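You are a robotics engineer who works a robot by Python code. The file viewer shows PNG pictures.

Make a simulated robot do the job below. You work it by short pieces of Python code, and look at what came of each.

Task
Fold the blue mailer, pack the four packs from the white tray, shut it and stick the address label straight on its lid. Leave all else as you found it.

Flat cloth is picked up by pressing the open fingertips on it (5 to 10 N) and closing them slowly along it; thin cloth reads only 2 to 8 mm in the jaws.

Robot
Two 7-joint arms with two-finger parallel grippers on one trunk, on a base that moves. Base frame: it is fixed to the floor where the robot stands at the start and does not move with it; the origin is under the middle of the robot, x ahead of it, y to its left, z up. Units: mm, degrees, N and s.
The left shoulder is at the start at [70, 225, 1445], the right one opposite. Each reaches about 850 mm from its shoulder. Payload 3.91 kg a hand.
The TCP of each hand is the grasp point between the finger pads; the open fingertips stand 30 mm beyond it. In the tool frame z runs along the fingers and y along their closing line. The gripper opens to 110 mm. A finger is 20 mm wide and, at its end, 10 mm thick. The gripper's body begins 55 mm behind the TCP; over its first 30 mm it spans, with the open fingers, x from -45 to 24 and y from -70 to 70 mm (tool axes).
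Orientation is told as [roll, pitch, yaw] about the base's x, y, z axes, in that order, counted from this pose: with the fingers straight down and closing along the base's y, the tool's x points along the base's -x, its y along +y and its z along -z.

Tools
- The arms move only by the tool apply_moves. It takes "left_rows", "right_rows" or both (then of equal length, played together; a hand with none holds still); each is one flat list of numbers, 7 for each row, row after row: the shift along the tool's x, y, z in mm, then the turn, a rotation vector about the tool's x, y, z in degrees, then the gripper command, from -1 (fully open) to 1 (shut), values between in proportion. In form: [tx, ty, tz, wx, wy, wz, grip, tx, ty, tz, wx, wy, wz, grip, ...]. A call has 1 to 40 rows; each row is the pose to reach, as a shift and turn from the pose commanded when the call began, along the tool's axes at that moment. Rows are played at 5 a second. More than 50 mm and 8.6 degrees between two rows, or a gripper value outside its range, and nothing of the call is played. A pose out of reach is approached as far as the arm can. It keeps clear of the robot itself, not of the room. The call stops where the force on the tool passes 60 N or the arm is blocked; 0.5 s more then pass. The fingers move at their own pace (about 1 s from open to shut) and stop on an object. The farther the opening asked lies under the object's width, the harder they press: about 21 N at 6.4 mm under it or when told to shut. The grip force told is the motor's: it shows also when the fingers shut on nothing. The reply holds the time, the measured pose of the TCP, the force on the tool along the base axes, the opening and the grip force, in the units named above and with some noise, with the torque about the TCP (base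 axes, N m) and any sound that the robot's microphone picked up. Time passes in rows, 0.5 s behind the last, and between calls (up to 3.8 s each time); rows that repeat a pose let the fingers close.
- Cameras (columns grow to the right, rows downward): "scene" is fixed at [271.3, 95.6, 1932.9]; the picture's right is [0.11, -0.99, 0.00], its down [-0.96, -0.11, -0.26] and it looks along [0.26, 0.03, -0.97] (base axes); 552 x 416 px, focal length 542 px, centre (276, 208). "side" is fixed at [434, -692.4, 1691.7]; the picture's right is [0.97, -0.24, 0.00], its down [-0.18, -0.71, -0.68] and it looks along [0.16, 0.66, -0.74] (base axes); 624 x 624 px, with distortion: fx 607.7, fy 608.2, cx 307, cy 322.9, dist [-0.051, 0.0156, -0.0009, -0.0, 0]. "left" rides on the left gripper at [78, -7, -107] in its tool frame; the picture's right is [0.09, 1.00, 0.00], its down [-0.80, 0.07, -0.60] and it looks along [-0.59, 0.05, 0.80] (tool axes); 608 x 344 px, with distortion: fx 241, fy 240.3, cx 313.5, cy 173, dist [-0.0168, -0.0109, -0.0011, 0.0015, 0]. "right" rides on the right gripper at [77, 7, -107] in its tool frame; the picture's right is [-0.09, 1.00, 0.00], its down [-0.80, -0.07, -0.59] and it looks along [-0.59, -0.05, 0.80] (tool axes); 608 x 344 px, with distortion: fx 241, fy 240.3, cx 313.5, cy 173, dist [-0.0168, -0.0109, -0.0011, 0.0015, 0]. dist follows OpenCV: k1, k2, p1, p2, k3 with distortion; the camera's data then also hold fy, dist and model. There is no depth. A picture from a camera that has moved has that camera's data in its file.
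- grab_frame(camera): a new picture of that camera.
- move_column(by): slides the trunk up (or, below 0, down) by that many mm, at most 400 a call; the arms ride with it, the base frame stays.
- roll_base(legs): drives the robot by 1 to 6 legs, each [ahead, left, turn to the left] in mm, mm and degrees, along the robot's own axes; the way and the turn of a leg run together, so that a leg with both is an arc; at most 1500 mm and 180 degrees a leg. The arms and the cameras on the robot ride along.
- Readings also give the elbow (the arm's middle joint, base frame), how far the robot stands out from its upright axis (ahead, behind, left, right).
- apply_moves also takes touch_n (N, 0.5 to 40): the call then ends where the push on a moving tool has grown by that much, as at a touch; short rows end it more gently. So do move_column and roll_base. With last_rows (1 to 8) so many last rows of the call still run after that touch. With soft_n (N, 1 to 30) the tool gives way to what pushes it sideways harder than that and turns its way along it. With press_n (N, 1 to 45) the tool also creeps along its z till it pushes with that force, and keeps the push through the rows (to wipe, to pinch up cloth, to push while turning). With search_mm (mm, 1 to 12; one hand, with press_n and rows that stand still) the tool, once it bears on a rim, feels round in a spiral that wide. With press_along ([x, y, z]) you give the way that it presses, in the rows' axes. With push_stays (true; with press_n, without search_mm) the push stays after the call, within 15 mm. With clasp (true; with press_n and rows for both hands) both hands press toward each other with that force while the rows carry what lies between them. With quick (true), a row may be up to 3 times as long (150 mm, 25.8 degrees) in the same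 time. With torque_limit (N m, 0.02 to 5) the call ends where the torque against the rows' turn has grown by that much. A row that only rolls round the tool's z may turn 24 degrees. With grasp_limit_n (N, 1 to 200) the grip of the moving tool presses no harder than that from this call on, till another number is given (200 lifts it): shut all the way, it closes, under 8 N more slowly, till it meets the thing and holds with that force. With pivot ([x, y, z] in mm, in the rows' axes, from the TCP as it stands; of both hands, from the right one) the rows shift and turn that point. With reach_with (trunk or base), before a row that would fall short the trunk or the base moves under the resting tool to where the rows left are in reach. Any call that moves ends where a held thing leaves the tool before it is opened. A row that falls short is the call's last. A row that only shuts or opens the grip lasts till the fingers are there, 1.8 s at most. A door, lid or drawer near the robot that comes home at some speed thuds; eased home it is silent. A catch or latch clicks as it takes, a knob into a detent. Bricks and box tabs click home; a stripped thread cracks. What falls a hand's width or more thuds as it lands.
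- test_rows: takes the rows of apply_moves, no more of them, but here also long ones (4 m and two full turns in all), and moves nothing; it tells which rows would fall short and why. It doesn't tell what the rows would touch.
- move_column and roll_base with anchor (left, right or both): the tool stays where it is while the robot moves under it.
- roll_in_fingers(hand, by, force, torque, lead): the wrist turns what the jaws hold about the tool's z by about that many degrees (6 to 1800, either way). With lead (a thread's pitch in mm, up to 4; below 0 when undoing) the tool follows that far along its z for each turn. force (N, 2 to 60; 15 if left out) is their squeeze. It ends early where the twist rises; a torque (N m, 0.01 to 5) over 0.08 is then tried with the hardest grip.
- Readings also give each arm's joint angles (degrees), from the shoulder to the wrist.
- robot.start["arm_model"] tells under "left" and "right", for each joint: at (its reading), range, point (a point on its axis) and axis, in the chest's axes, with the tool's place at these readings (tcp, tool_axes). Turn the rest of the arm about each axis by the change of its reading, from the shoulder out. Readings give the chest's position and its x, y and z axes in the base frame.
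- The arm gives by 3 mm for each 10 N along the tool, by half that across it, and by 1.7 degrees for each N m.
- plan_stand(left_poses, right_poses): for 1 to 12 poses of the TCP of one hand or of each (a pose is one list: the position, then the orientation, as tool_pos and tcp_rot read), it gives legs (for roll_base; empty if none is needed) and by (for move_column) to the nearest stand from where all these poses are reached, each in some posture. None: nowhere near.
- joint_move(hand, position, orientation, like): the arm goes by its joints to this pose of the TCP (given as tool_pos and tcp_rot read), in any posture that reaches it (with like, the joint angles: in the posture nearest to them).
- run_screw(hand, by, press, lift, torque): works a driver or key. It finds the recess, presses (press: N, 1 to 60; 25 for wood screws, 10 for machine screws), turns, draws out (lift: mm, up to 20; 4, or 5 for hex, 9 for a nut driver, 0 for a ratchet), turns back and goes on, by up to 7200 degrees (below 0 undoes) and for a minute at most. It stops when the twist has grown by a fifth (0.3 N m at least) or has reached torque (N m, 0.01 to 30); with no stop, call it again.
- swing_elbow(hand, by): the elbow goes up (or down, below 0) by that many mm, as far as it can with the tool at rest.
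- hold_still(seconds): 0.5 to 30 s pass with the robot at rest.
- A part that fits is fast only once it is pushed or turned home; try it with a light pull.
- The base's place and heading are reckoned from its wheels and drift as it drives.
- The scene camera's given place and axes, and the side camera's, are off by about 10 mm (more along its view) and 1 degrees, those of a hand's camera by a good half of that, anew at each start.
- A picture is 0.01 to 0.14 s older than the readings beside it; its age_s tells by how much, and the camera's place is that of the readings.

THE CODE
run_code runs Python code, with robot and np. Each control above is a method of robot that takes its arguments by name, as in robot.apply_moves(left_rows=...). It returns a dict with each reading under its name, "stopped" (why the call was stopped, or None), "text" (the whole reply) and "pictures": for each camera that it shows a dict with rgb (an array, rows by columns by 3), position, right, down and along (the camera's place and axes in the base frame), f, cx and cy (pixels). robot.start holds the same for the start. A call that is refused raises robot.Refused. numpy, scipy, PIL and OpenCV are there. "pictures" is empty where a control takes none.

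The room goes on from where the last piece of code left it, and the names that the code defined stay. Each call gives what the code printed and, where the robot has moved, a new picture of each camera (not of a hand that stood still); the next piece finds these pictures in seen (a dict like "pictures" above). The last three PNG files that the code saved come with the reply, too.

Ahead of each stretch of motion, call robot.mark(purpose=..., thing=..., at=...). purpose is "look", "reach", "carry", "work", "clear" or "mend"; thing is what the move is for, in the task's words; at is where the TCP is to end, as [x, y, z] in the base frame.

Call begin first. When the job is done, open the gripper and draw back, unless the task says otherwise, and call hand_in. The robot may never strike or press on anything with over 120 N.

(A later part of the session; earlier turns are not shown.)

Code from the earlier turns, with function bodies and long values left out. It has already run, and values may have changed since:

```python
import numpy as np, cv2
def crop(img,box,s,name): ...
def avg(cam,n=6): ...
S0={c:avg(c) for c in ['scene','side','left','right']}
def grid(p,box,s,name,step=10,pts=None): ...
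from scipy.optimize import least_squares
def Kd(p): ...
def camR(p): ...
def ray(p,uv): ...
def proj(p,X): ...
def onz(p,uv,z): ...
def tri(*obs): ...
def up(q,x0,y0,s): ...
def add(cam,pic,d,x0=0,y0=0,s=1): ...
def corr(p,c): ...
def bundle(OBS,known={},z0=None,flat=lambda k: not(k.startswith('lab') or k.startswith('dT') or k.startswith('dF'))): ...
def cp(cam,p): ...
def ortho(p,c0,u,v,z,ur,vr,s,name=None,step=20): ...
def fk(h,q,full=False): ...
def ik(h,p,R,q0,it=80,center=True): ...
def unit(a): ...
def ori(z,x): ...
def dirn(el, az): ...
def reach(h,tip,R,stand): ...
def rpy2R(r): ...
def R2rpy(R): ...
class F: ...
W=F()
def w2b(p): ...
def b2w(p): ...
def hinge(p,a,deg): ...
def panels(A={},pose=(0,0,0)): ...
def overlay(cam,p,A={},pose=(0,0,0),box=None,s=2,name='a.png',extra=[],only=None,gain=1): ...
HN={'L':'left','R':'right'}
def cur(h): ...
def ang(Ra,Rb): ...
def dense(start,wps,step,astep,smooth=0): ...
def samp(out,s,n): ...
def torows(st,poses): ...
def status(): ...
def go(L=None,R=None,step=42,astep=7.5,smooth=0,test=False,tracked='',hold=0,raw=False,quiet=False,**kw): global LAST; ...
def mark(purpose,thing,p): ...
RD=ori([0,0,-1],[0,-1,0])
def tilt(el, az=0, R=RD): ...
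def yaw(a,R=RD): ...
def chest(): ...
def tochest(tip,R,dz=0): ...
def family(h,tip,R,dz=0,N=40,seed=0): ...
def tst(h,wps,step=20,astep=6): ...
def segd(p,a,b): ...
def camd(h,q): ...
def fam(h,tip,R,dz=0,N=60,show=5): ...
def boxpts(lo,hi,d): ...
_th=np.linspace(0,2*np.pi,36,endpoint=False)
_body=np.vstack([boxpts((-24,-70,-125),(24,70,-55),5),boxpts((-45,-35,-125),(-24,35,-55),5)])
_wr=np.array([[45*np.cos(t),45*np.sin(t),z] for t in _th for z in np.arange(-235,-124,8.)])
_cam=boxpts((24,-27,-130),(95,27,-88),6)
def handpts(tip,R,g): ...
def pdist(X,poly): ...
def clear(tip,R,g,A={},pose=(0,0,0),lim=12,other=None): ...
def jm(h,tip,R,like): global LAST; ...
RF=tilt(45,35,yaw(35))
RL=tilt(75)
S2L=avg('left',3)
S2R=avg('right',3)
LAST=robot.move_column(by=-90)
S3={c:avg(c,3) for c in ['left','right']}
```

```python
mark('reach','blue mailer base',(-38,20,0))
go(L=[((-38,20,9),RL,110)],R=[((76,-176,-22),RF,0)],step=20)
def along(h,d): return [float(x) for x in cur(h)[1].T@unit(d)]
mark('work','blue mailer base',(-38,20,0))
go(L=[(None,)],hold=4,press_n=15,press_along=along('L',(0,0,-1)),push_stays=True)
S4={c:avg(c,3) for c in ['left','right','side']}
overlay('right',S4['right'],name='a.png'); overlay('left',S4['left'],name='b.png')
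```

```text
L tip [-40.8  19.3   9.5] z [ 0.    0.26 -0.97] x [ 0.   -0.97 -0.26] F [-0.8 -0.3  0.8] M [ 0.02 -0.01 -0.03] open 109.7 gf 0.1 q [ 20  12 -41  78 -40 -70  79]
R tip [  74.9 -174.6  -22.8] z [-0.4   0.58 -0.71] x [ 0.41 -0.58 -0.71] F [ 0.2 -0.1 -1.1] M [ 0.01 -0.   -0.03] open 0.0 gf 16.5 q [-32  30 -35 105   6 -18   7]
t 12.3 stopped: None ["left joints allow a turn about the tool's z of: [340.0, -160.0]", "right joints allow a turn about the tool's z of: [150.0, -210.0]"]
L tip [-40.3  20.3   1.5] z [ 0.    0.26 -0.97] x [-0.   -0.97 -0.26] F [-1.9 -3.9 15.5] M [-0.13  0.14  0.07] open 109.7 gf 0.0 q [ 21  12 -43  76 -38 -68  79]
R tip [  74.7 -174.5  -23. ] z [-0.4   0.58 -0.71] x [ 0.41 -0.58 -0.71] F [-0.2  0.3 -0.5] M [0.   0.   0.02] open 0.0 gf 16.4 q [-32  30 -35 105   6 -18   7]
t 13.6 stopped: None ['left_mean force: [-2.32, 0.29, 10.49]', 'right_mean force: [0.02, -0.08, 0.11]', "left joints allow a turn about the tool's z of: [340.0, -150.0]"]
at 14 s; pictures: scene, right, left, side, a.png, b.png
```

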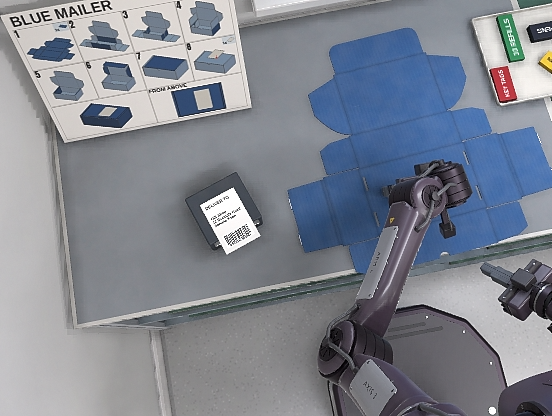

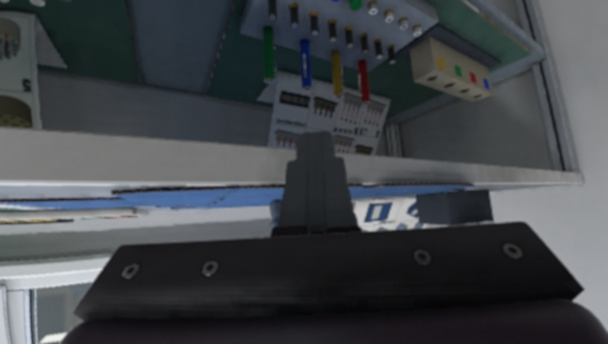

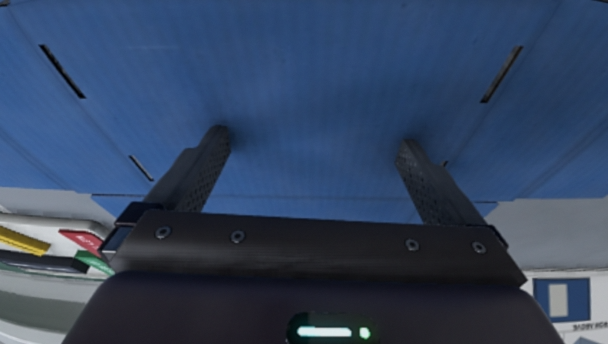

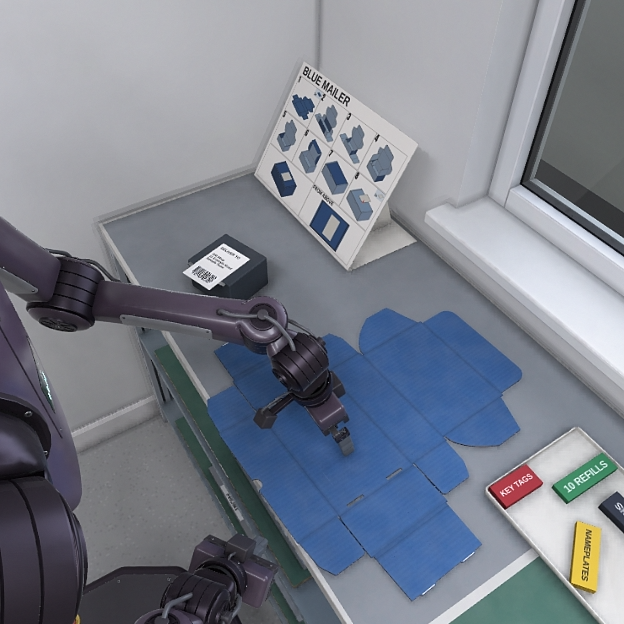

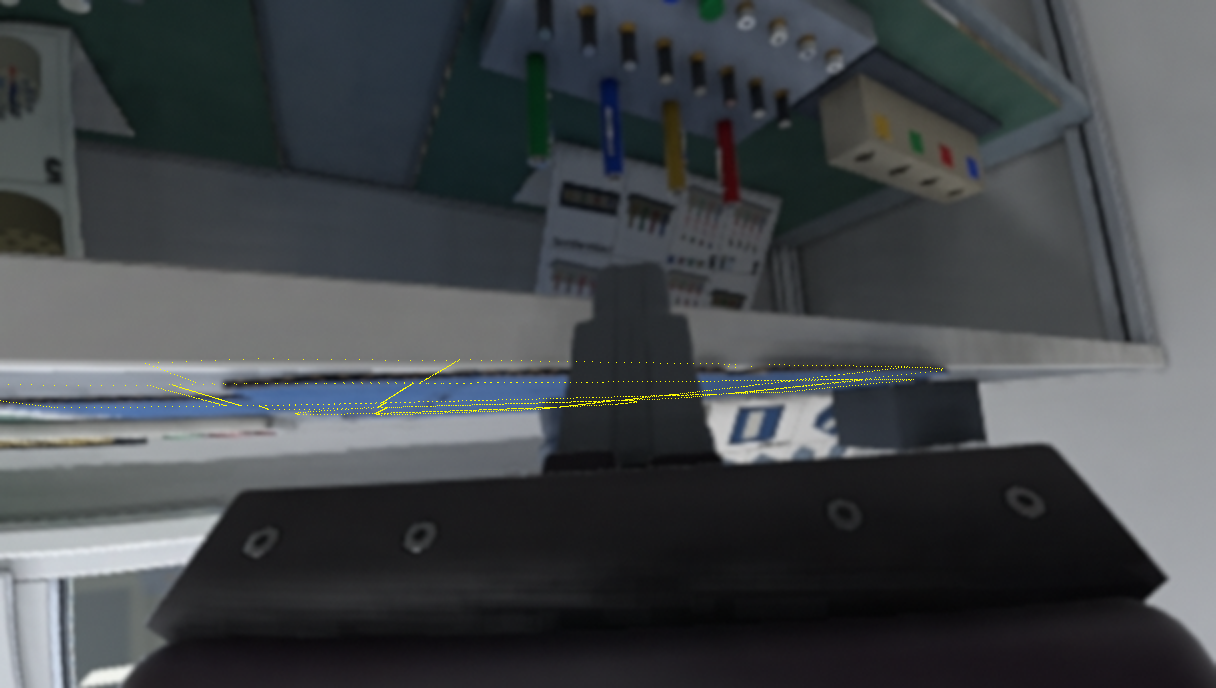

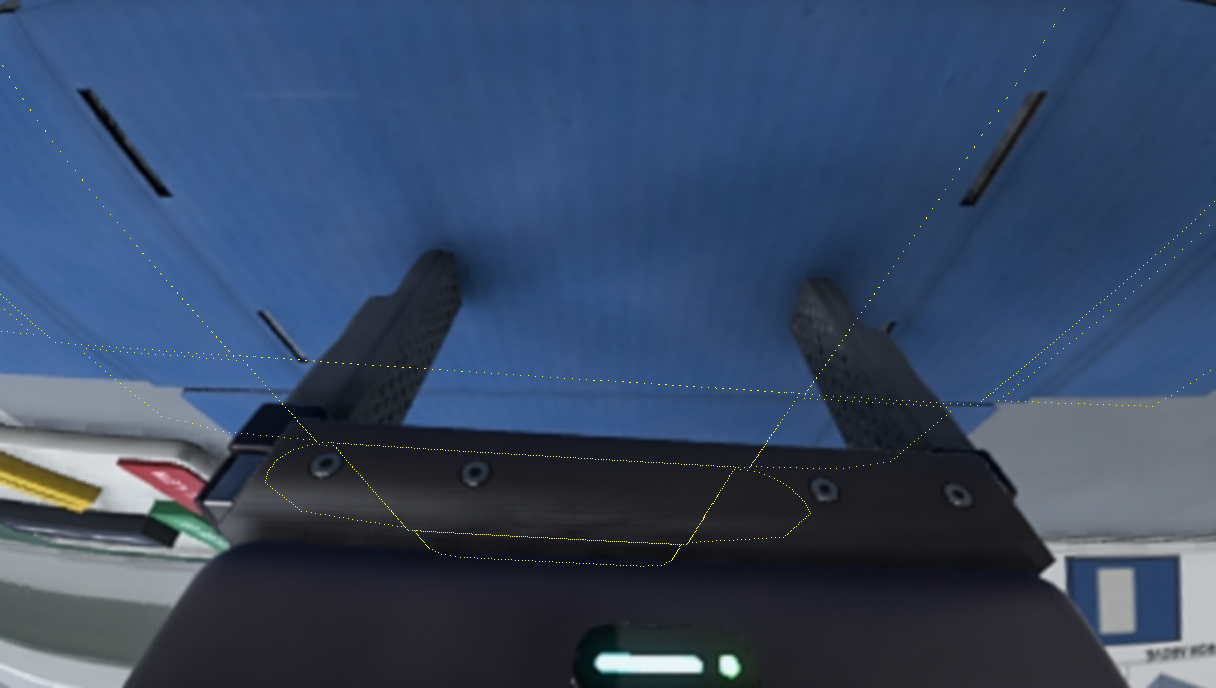

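```python
from scipy.ndimage import map_coordinates
def blue(p):
    f=p['rgb'].astype(np.float32); return (f[...,2]-f[...,0])/(f.sum(-1)+30)
def edgepts(A,pose,only=None,d=6):
    X=[];N=[]
    for k,P_ in panels(A,pose).items():
        if only and k not in only: continue
        n=unit(np.sum(np.cross(P_-P_[0],np.roll(P_,-1,0)-P_[0]),0))
        for a,b,L in zip(P_,np.roll(P_,-1,0),_EL[k]):
            m=max(1,int(L/d)); 
            for t in (np.arange(m)+.5)/m: X.append(a+(b-a)*t); N.append((b-a)/L)
    return np.array(X),np.array(N)
_EL={k:np.linalg.norm(np.roll(P_,-1,0)-P_,axis=1) for k,P_ in panels().items()}
def fit(pics,A,pose,free=(),fpose=True,rad=(10,6,3,2),only=None,verbose=True):
    A=dict(A); x=np.r_[pose,[A.get(k,0) for k in free]].astype(float); x00=x.copy()
    def st(x): return {**A,**dict(zip(free,x[3:]))},(x[:3] if fpose else x00[:3])
    Q=[(cp(c,p),blue(p)) for c,p in pics]
    for r in rad:
        X,T=edgepts(*st(x),only); M=[]
        for q,B in Q:
            c=(w2b(X)-q['position'])@camR(q).T; ok=(c[:,2]>20)&((c[:,0]**2+c[:,1]**2)<2.5*c[:,2]**2)
            a=proj(q,w2b(X)); t=proj(q,w2b(X+T))-a; t/=np.linalg.norm(t,axis=1)[:,None]+1e-9; n=np.c_[-t[:,1],t[:,0]]
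            ok&=(a[:,0]>3)&(a[:,1]>3)&(a[:,0]<B.shape[1]-4)&(a[:,1]<B.shape[0]-4)
            s=np.arange(-r-2,r+2.01,.25); pr=map_coordinates(B,[a[:,1,None]+n[:,1,None]*s,a[:,0,None]+n[:,0,None]*s],order=1,mode='nearest')
            g=pr[:,12:]-pr[:,:-12]; sm=s[6:-6]; hi=np.maximum(pr[:,12:],pr[:,:-12]); lo=np.minimum(pr[:,12:],pr[:,:-12])
            G=np.abs(g)*(hi>0.14)*(lo<0.1); j=G.argmax(1); gm=G.max(1); ok&=gm>0.08
            wv=np.clip(G-0.7*gm[:,None],0,None)*(np.abs(sm[None]-sm[j][:,None])<2); off=(wv*sm).sum(1)/(wv.sum(1)+1e-9)
            M.append((q,np.where(ok)[0],(a+n*off[:,None])[ok],n[ok]))
        def res(x):
            X,_=edgepts(*st(x),only); return np.concatenate([((proj(q,w2b(X[i]))-m)*n).sum(1) for q,i,m,n in M if len(i)]+[(x-x00)*0.02])
        s_=least_squares(res,x,loss='cauchy',f_scale=max(0.6,r/4),diff_step=None,x_scale=1.0); x=s_.x
    if verbose: print('pose',st(x)[1],{k:round(float(a),1) for k,a in zip(free,x[3:])},'n',[len(m[1]) for m in M],'med',round(float(np.median(np.abs(s_.fun))),2))
    return st(x)
S4['scene']=avg('scene',3)
for pics in ([('scene',S0['scene'])],[('side',S0['side'])],[('left',S2L)],[('left',S3['left'])],[('right',S2R)]): fit(pics,{},(0,0,0),rad=(4,3,2))
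for pics in ([('scene',S4['scene'])],[('side',S4['side'])],[('left',S4['left'])]): A_,POSE=fit(pics,{},(-18,10,4.5))
A_,POSE=fit([('scene',S4['scene']),('side',S4['side'])],{},POSE)
overlay('side',S4['side'],{},POSE,box=(190,290,560,624),s=3,name='a.png'); overlay('left',S4['left'],{},POSE,name='b.png');
```

```text
pose [-0.67 -0.41  0.24] {} n [360] med 0.27
pose [-0.31 -0.82  0.18] {} n [384] med 0.34
pose [ 4.34 -1.98  0.45] {} n [221] med 0.58
pose [ 0.35 -3.61  0.56] {} n [73] med 0.36
pose [-0.25  0.12  0.56] {} n [354] med 0.79
pose [-20.16  15.09   4.48] {} n [379] med 0.24
pose [-20.23  14.88   4.41] {} n [377] med 0.33
pose [-13.72  13.73   4.95] {} n [72] med 0.29
pose [-20.2   14.95   4.44] {} n [381, 377] med 0.28
at 14 s; pictures: a.png, b.png
```

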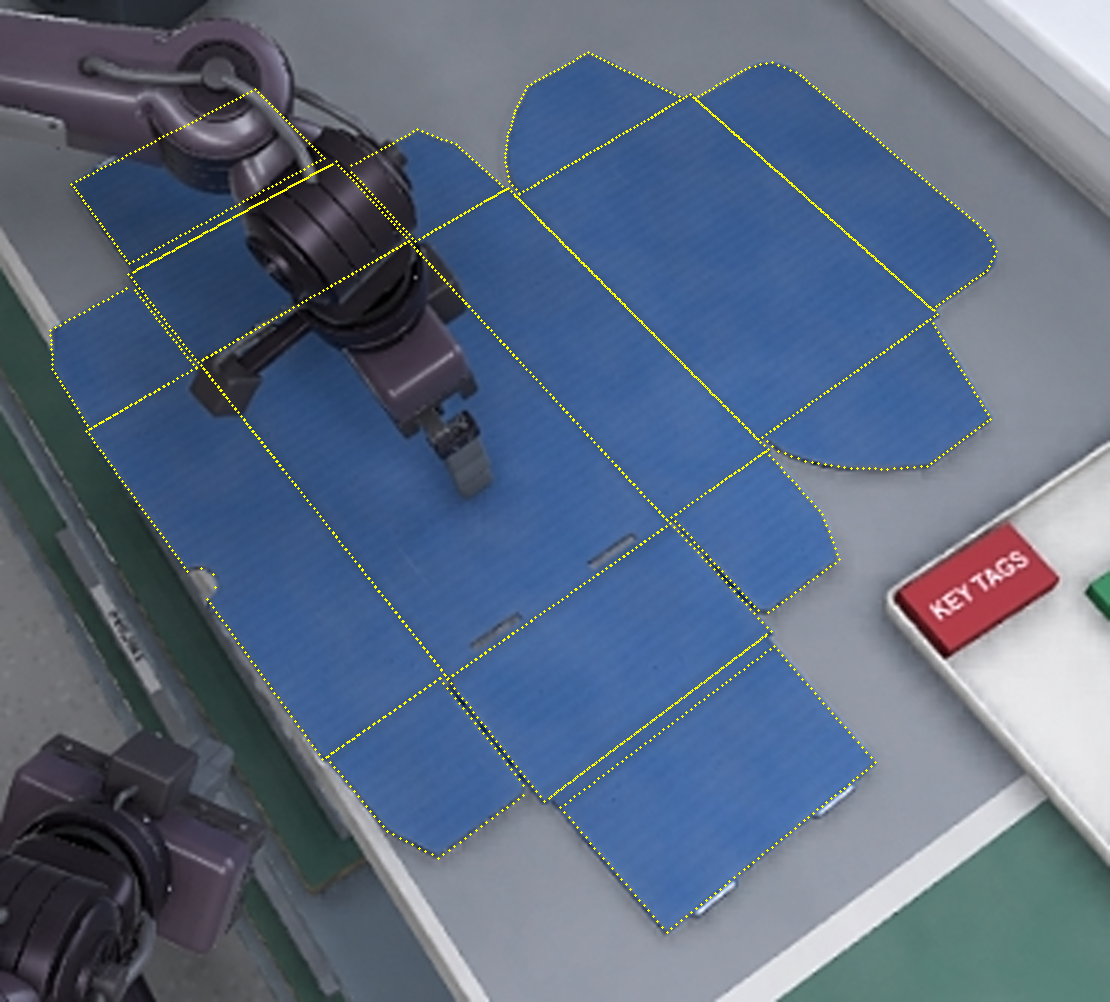

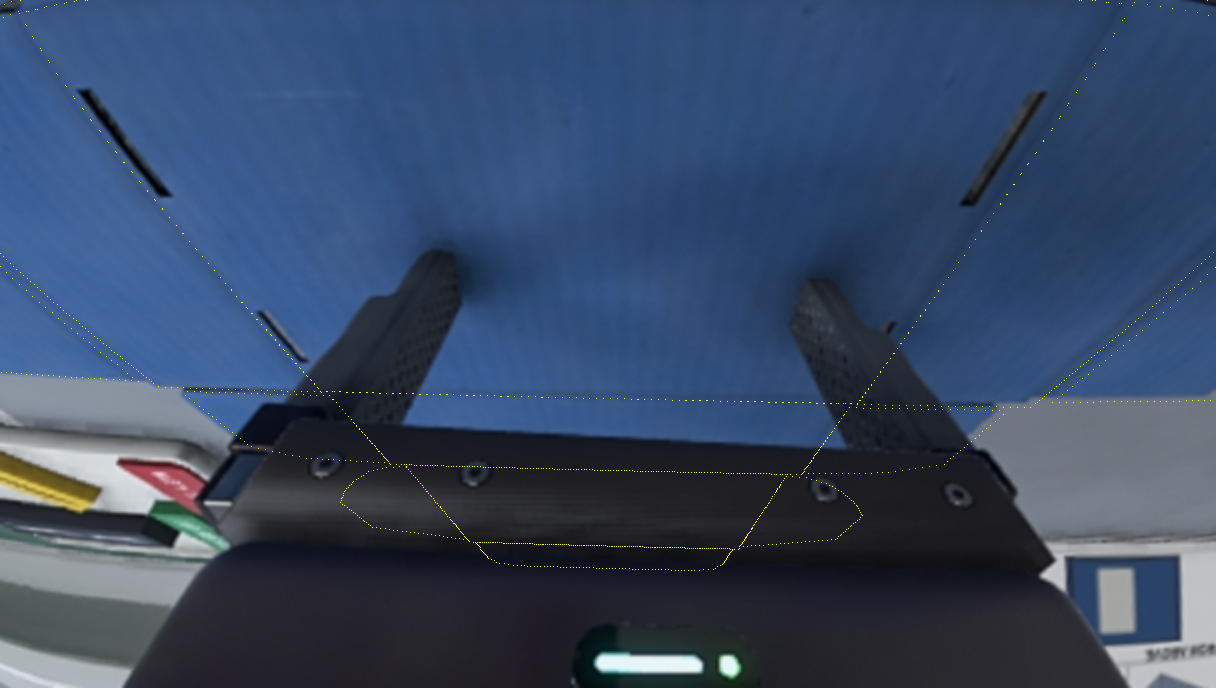

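```python
def Tp(pose):
    T=hinge((0,0,0),(0,0,1),pose[2]); T[:2,3]=pose[:2]; return T
def app(T,p,R=None): 
    q=T[:3,:3]@np.array(p,float)+T[:3,3]; return q if R is None else (q,T[:3,:3]@R)
T=Tp((-20,-10,0))@np.linalg.inv(Tp(POSE)); p,R=app(T,*cur('L')); print(p)
mark('mend','blue mailer',p)
go(L=[(p,R)],step=7,hold=1,press_n=12,press_along=along('L',(0,0,-1)),push_stays=True)
def look(cams=('scene','side'),n=3): return {c:avg(c,n) for c in cams}
S=look(('scene','side','left','right'))
A_,POSE=fit([('scene',S['scene']),('side',S['side'])],{},(-20,-10,0))
overlay('side',S['side'],{},POSE,box=(170,290,560,624),s=3,name='a.png'); overlay('left',S['left'],{},POSE,name='b.png');
```

```text
[-39.64  -3.07   1.46]
L tip [-38.8   0.6   1.9] z [ 0.02  0.27 -0.96] x [-0.07 -0.96 -0.27] F [-0.2  5.  11.4] M [0.14 0.26 0.01] open 109.7 gf 0.0 q [ 19  15 -45  82 -38 -68  78]
R tip [  74.7 -174.2  -23.1] z [-0.41  0.58 -0.71] x [ 0.41 -0.58 -0.71] F [-0.  -0.1 -1. ] M [0.02 0.01 0.01] open 0.0 gf 16.1 q [-32  30 -35 105   6 -18   7]
t 14.8 stopped: None ["left joints allow a turn about the tool's z of: [340.0, -160.0]"]
pose [-19.46  -2.47   2.53] {} n [373, 386] med 0.31
at 15 s; pictures: scene, left, side, a.png, b.png
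```

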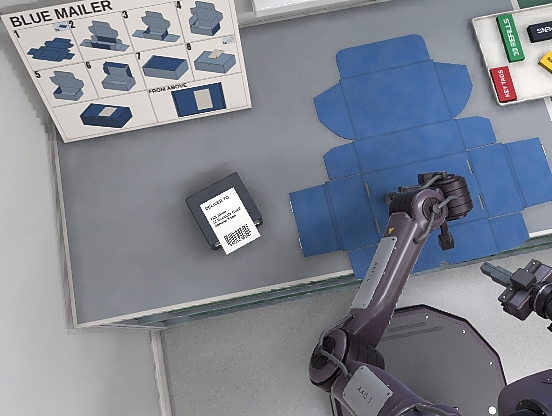

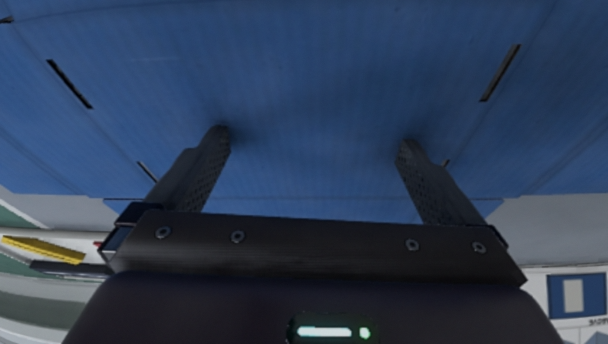

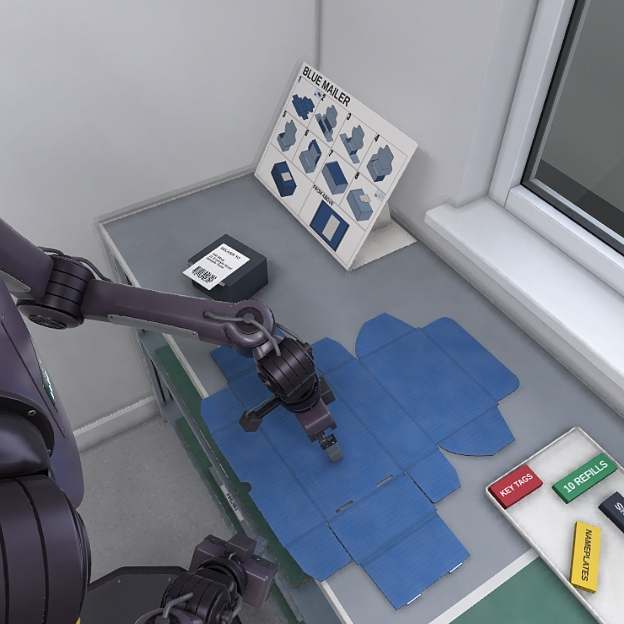

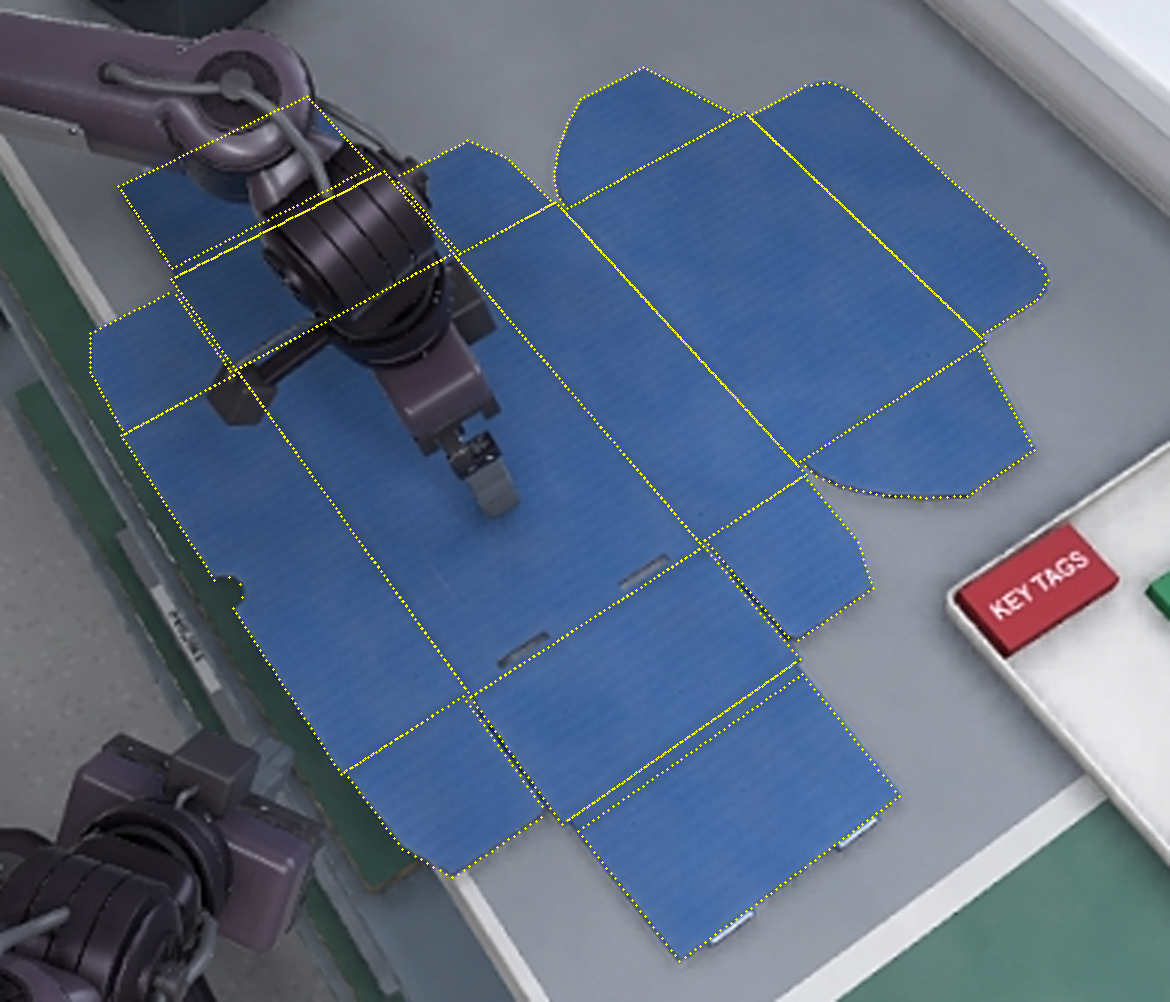

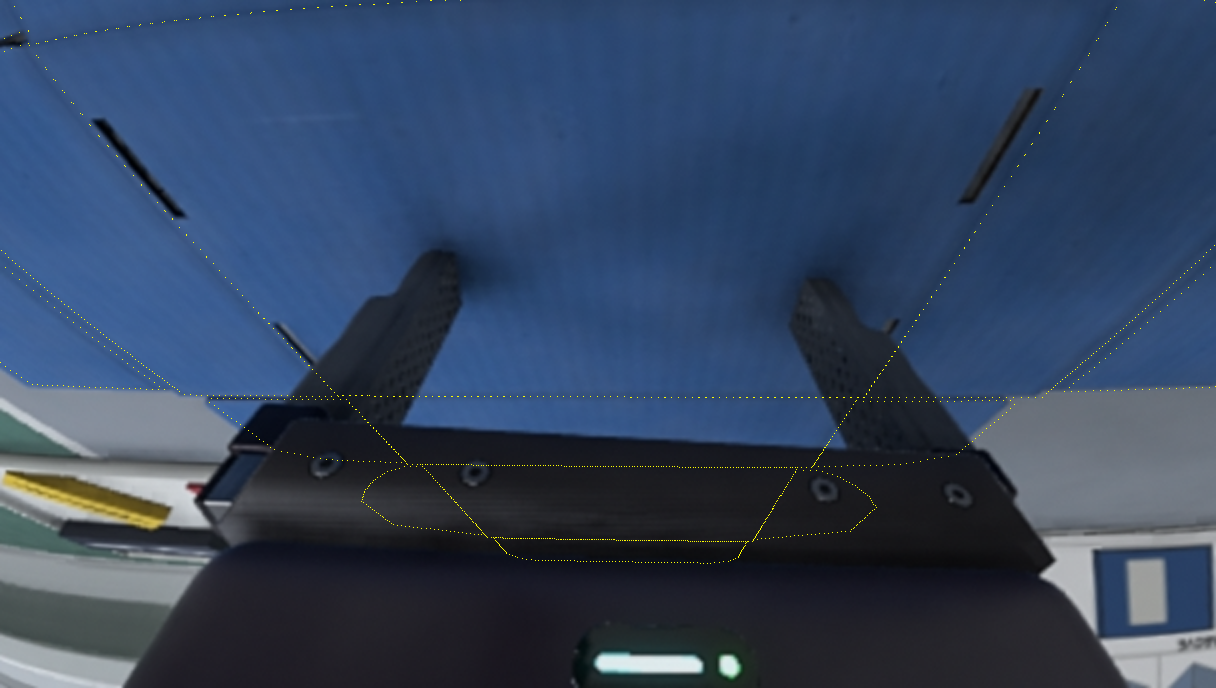

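```python
def B(p,R=None,g=None):
    if R is None: return app(Tp(POSE),p)
    return (*app(Tp(POSE),p,R),g)
def corners(R,g=0,which=(1,-1)):
    return np.array([R@np.array([x,s*(g/2+y),0]) for x in(-10,10) for y in(0,10) for s in which])
def touchpose(pt,n,R,g=0,which=(1,-1),t=3):
    # tip centre such that the fingertip's leading corner along n lies at pt (t behind the model plane)
    c=corners(R,g,which); d=c@n; wv=np.exp((d-d.max())/1.0); k=(c*wv[:,None]).sum(0)/wv.sum(); k=k+n*(d.max()-k@n)
    return np.array(pt,float)-t*n-k
def fw(th,r=58,uu=62,R=None):
    t=np.radians(th); R=RF if R is None else R
    p=touchpose((uu,-77-r*np.cos(t),r*np.sin(t)),np.array([0,np.sin(t),np.cos(t)]),R); p[0]=uu; return B(p,R,0)
path=[((58,-158,-40),RF,0),((54,-152,-30),RF,0),((53,-151,0),RF,0)]+[fw(t,r) for t,r in((22,64),(32,61),(45,58),(55,58),(65,58),(75,58),(85,58),(95,58),(102,58))]
for w_,t in zip(path,(0,0,15,27,35,45,55,65,75,85,95,102)): print(np.round(w_[0]),clear(*w_,{'f':t},POSE,other=(*cur('L'),110)))
go(R=path,step=16,smooth=4,test=True);
```

```text
[  58 -158  -40] {'hands': 108.0}
[  54 -152  -30] {'fp-f': 8.8, 'fm-f': 2.3, 'fm-table': 8.3, 'hands': 98.0}
[  53 -151    0] {'fp-f': 3.6, 'fm-f': 0.5, 'fm-table': 11.4, 'hands': 91.0}
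[  49. -148.   14.] {'fp-f': 6.1, 'fm-f': 1.2, 'hands': 85.0}
[  49. -141.   22.] {'fp-f': 5.8, 'fm-f': 0.7, 'hands': 79.0}
[  48. -131.   32.] {'fp-f': 5.5, 'fm-f': 0.3, 'hands': 71.0}
[  48. -124.   39.] {'fp-f': 7.7, 'fm-f': 1.7, 'hands': 67.0}
[  48. -115.   44.] {'fp-f': 8.2, 'fm-f': 3.0, 'hands': 64.0}
[  47. -106.   48.] {'fp-f': 8.5, 'fm-f': 3.0, 'hands': 54.0}
[ 47. -96.  50.] {'fp-f': 8.7, 'fm-f': 3.0, 'hands': 45.0}
[ 46. -86.  51.] {'fp-f': 8.7, 'fm-f': 3.0, 'hands': 38.0}
[ 46. -79.  50.] {'fp-f': 8.6, 'fm-f': 3.0, 'hands': 33.0}
rows 11 every row is in reach
at 15 s; pictures: scene, side
```

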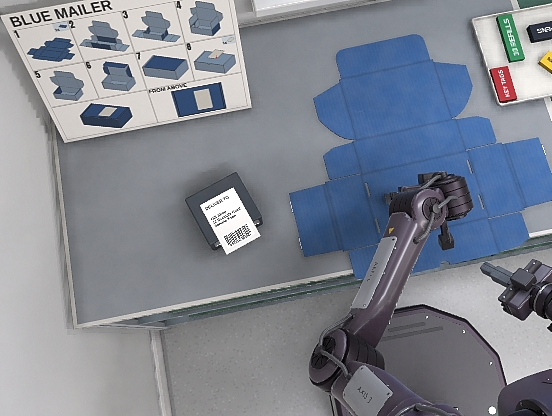

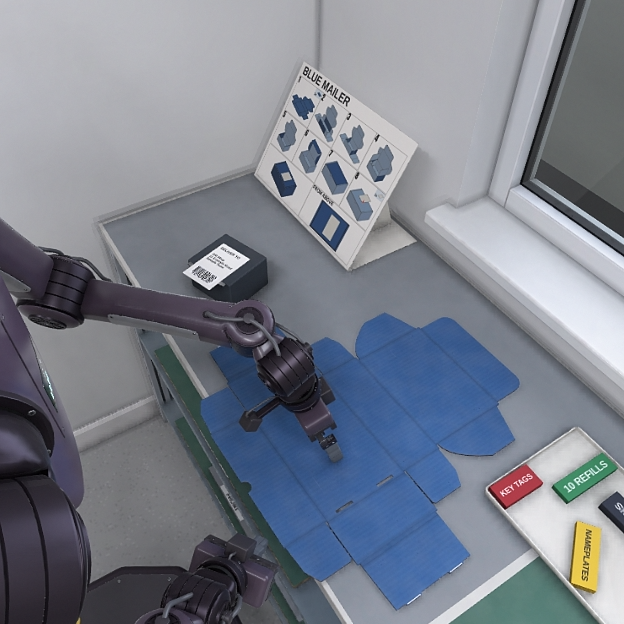

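```python
mark('work','blue mailer front wall',path[-1][0])
go(R=path,step=14,smooth=4)
S=look(('scene','side','right'))
A,POSE=fit([('scene',S['scene']),('side',S['side'])],{'f':102},POSE,free=('f',))
overlay('side',S['side'],A,POSE,box=(170,290,560,624),s=3,name='a.png'); overlay('right',S['right'],A,POSE,name='b.png');
```

```text
L tip [-38.2   0.4   0.9] z [ 0.02  0.27 -0.96] x [-0.07 -0.96 -0.27] F [-1.6  2.8 11.1] M [ 0.06  0.09 -0.08] open 109.7 gf 0.1 q [ 19  15 -44  82 -39 -68  78]
R tip [ 47.4 -81.   50.6] z [-0.43  0.56 -0.71] x [ 0.43 -0.57 -0.7 ] F [ 3.  -4.  -2.1] M [-0.13 -0.04 -0.06] open 0.0 gf 16.6 q [-19  27 -31 111  -9 -35  14]
t 17.7 stopped: None ["right joints allow a turn about the tool's z of: [100.0, -250.0]"]
pose [-19.57  -3.65   2.3 ] {'f': 97.4} n [459, 434] med 0.33
at 18 s; pictures: scene, right, side, a.png, b.png
```

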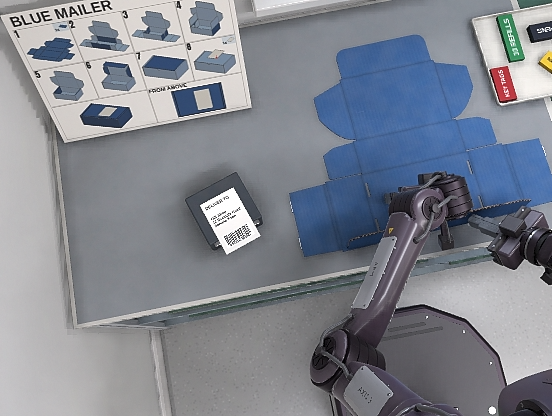

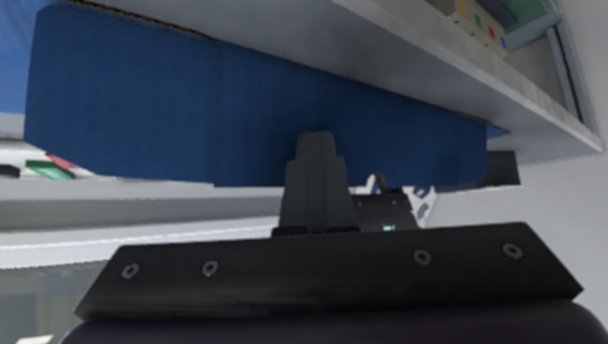

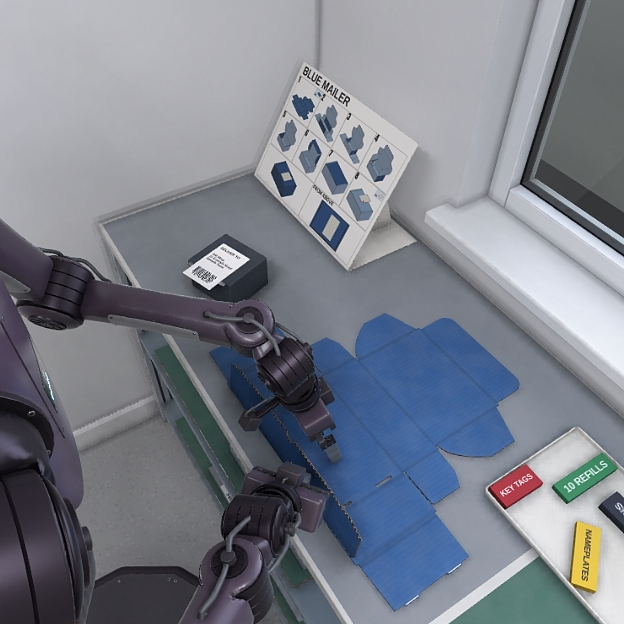

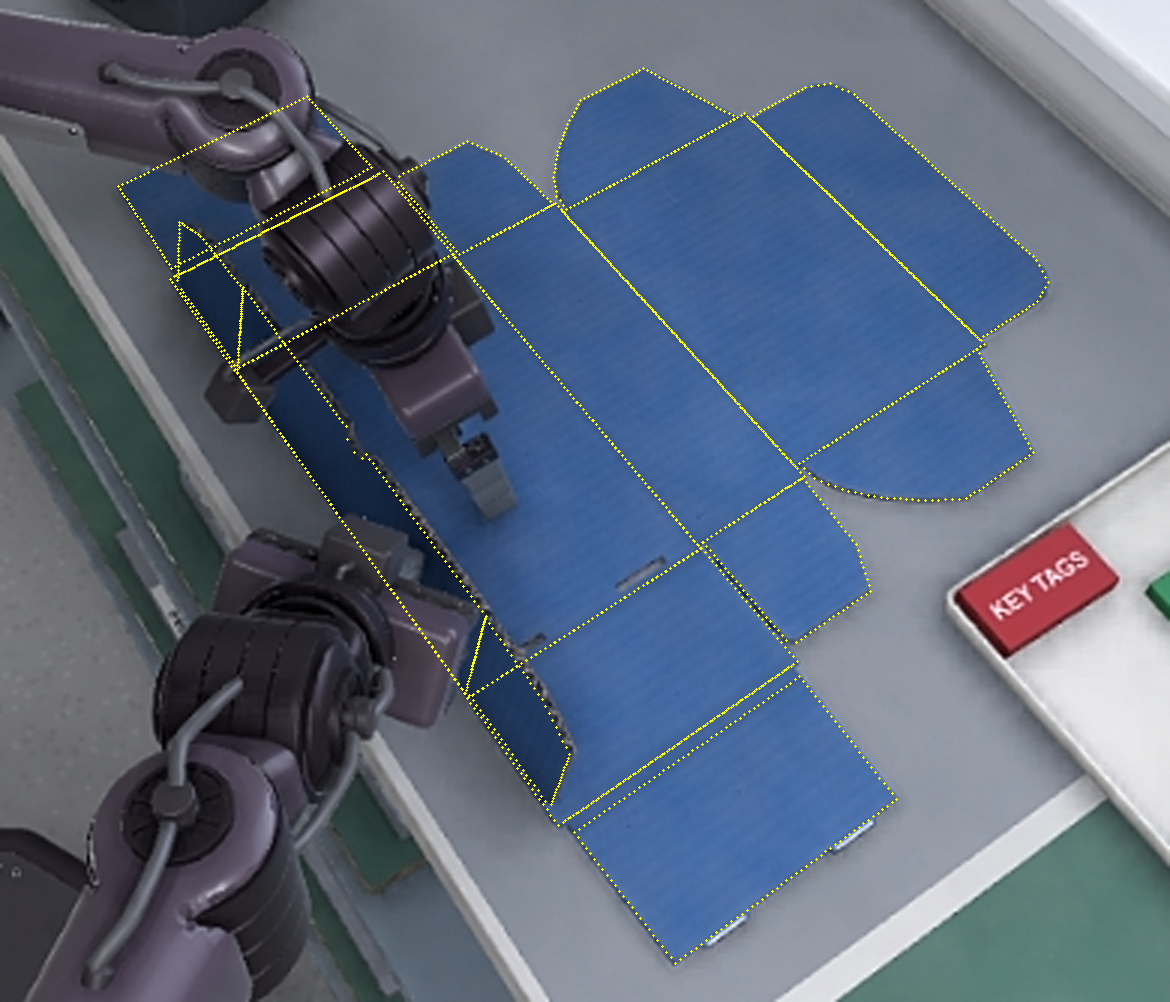

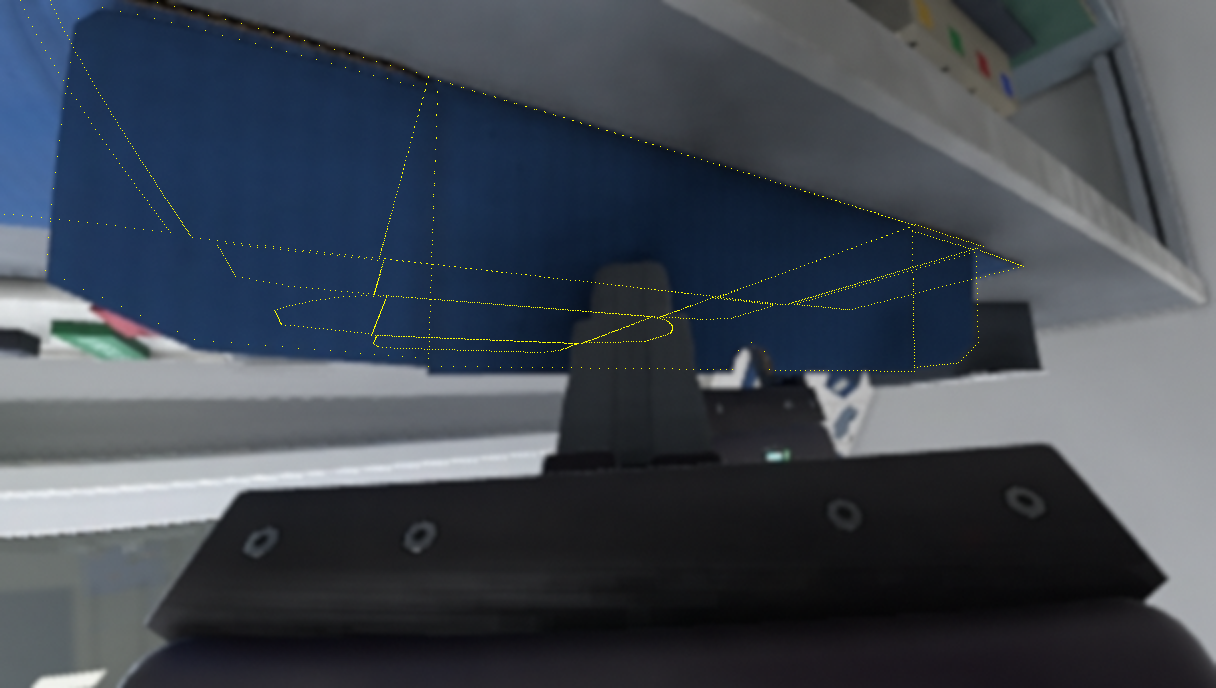

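```python
mark('work','blue mailer front wall',fw(72)[0])
go(R=[fw(90),fw(80),fw(72)],step=14)
S=look(('scene','side','right'))
A,POSE=fit([('scene',S['scene']),('side',S['side']),('right',S['right'])],{'f':76},POSE,free=('f',))
overlay('side',S['side'],A,POSE,box=(170,290,560,624),s=3,name='a.png'); overlay('right',S['right'],A,POSE,name='b.png');
```

```text
L tip [-38.2   0.4   1. ] z [ 0.02  0.27 -0.96] x [-0.07 -0.96 -0.27] F [-0.5  1.9 13.4] M [0.06 0.01 0.04] open 109.7 gf 0.1 q [ 19  15 -45  82 -38 -68  78]
R tip [  47.3 -109.2   48.1] z [-0.43  0.57 -0.7 ] x [ 0.43 -0.56 -0.71] F [ 2.5 -2.2  0. ] M [-0.03 -0.02  0.  ] open 0.0 gf 16.1 q [-24  29 -33 113  -4 -32  11]
t 18.6 stopped: None ["right joints allow a turn about the tool's z of: [110.0, -250.0]"]
pose [-19.43  -3.58   2.31] {'f': 74.6} n [381, 528, 218] med 0.35
at 19 s; pictures: scene, right, side, a.png, b.png
```

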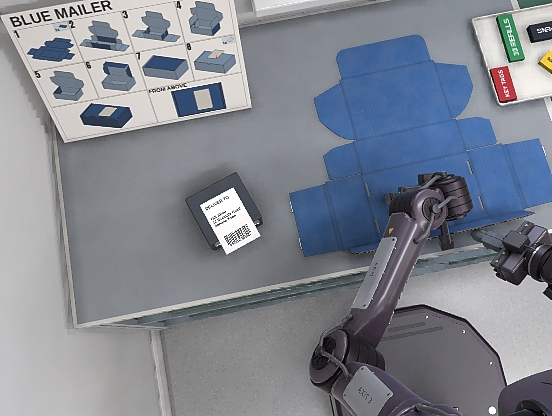

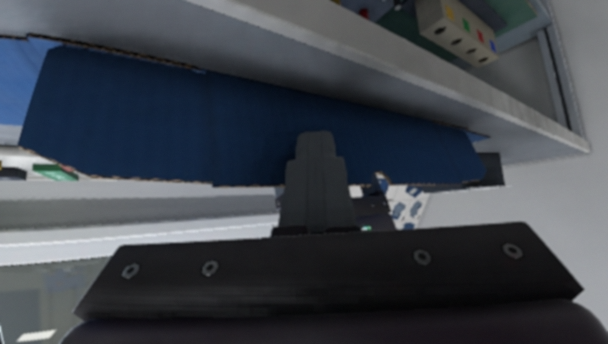

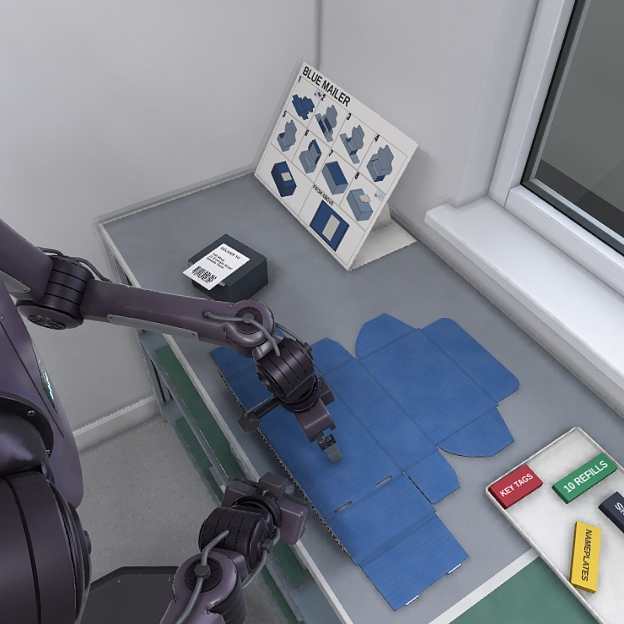

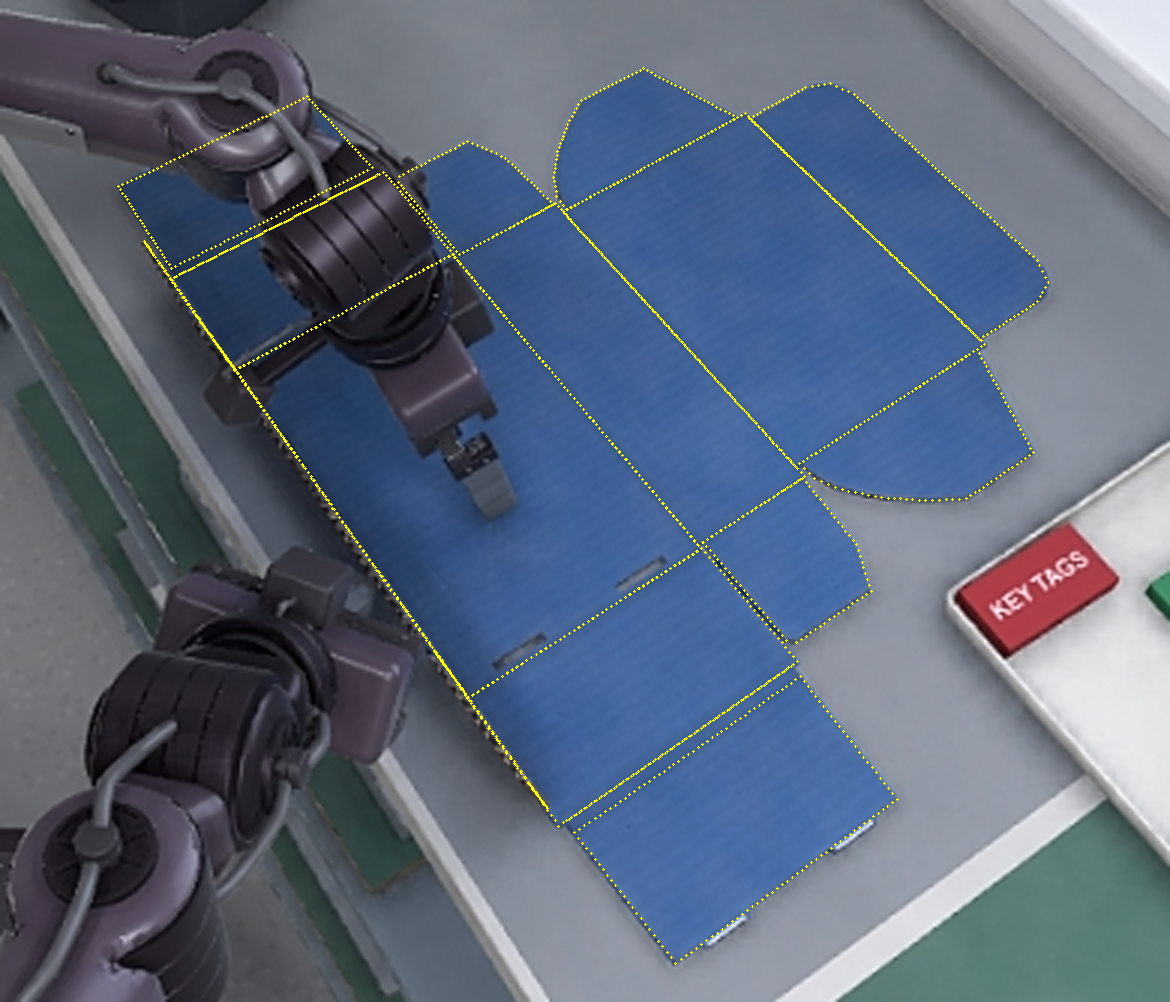

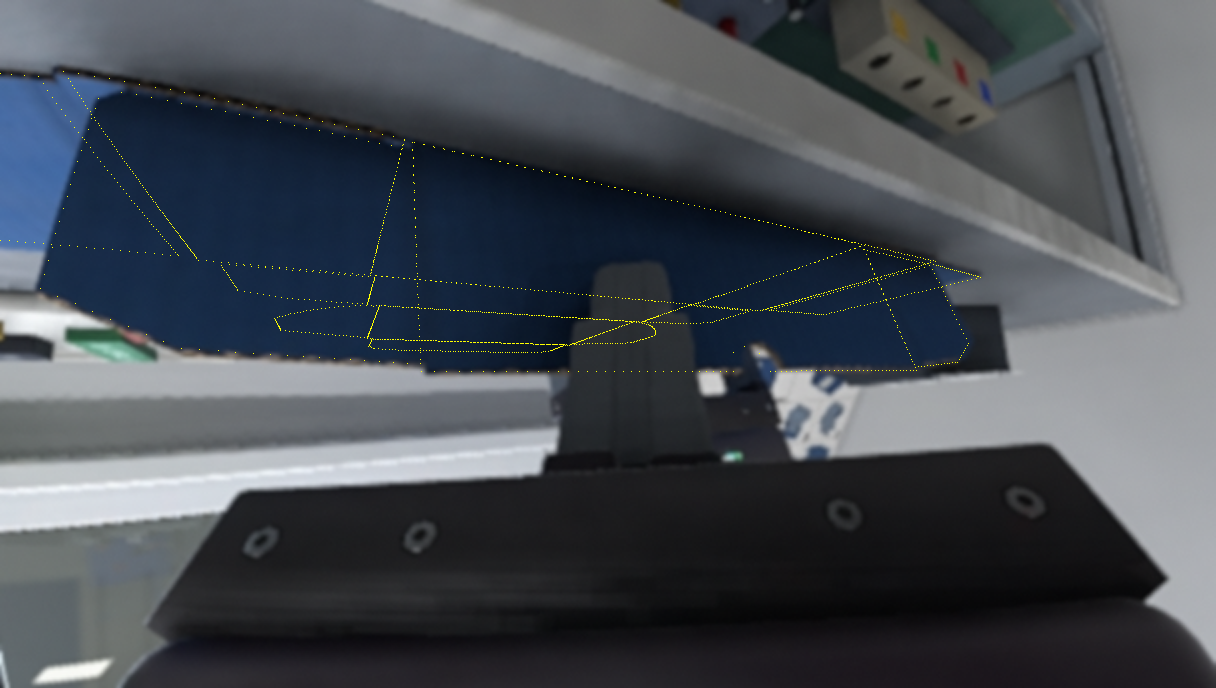

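```python
def still(t=1.0):
    global LAST
    LAST=robot.hold_still(seconds=t); print({h:np.round(W.R.T@np.array(LAST[HN[h]+'_mean force' if HN[h]+'_mean force' in LAST else HN[h]+'_force']),2) for h in 'LR'},[l for l in LAST['text'].split('\n') if 'sound' in l or 'heard' in l])
still(0.6)
mark('work','blue mailer front wall',fw(40,62)[0])
go(R=[fw(60),fw(50,59),fw(40,61)],step=14)
still(0.6)
S=look(('scene','side','right'))
for a0 in (45,60): A,_=fit([('scene',S['scene']),('side',S['side']),('right',S['right'])],{'f':a0},POSE,free=('f',),fpose=False)
overlay('side',S['side'],A,POSE,box=(170,290,560,624),s=3,name='a.png'); overlay('right',S['right'],A,POSE,name='b.png');
```

```text
{'L': array([-0.03,  2.24, 12.45]), 'R': array([ 1.18, -1.84,  0.45])} []
L tip [-38.2   0.4   1. ] z [ 0.02  0.27 -0.96] x [-0.07 -0.96 -0.27] F [ 0.   2.5 12.3] M [0.06 0.1  0.06] open 109.7 gf 0.0 q [ 19  15 -45  82 -38 -68  78]
R tip [  44.8 -137.6   30. ] z [-0.43  0.56 -0.71] x [ 0.43 -0.56 -0.71] F [ 0.7 -0.2  0.4] M [ 0.   -0.02  0.04] open 0.0 gf 16.9 q [-28  29 -35 112   1 -29   8]
t 20.2 stopped: None ["right joints allow a turn about the tool's z of: [130.0, -240.0]"]
{'L': array([-0.09,  2.07, 12.86]), 'R': array([-0.07,  0.12,  0.21])} []
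pose [-19.43  -3.58   2.31] {'f': 48.1} n [370, 383, 320] med 0.45
pose [-19.43  -3.58   2.31] {'f': 48.1} n [370, 383, 320] med 0.45
at 21 s; pictures: scene, right, side, a.png, b.png
```

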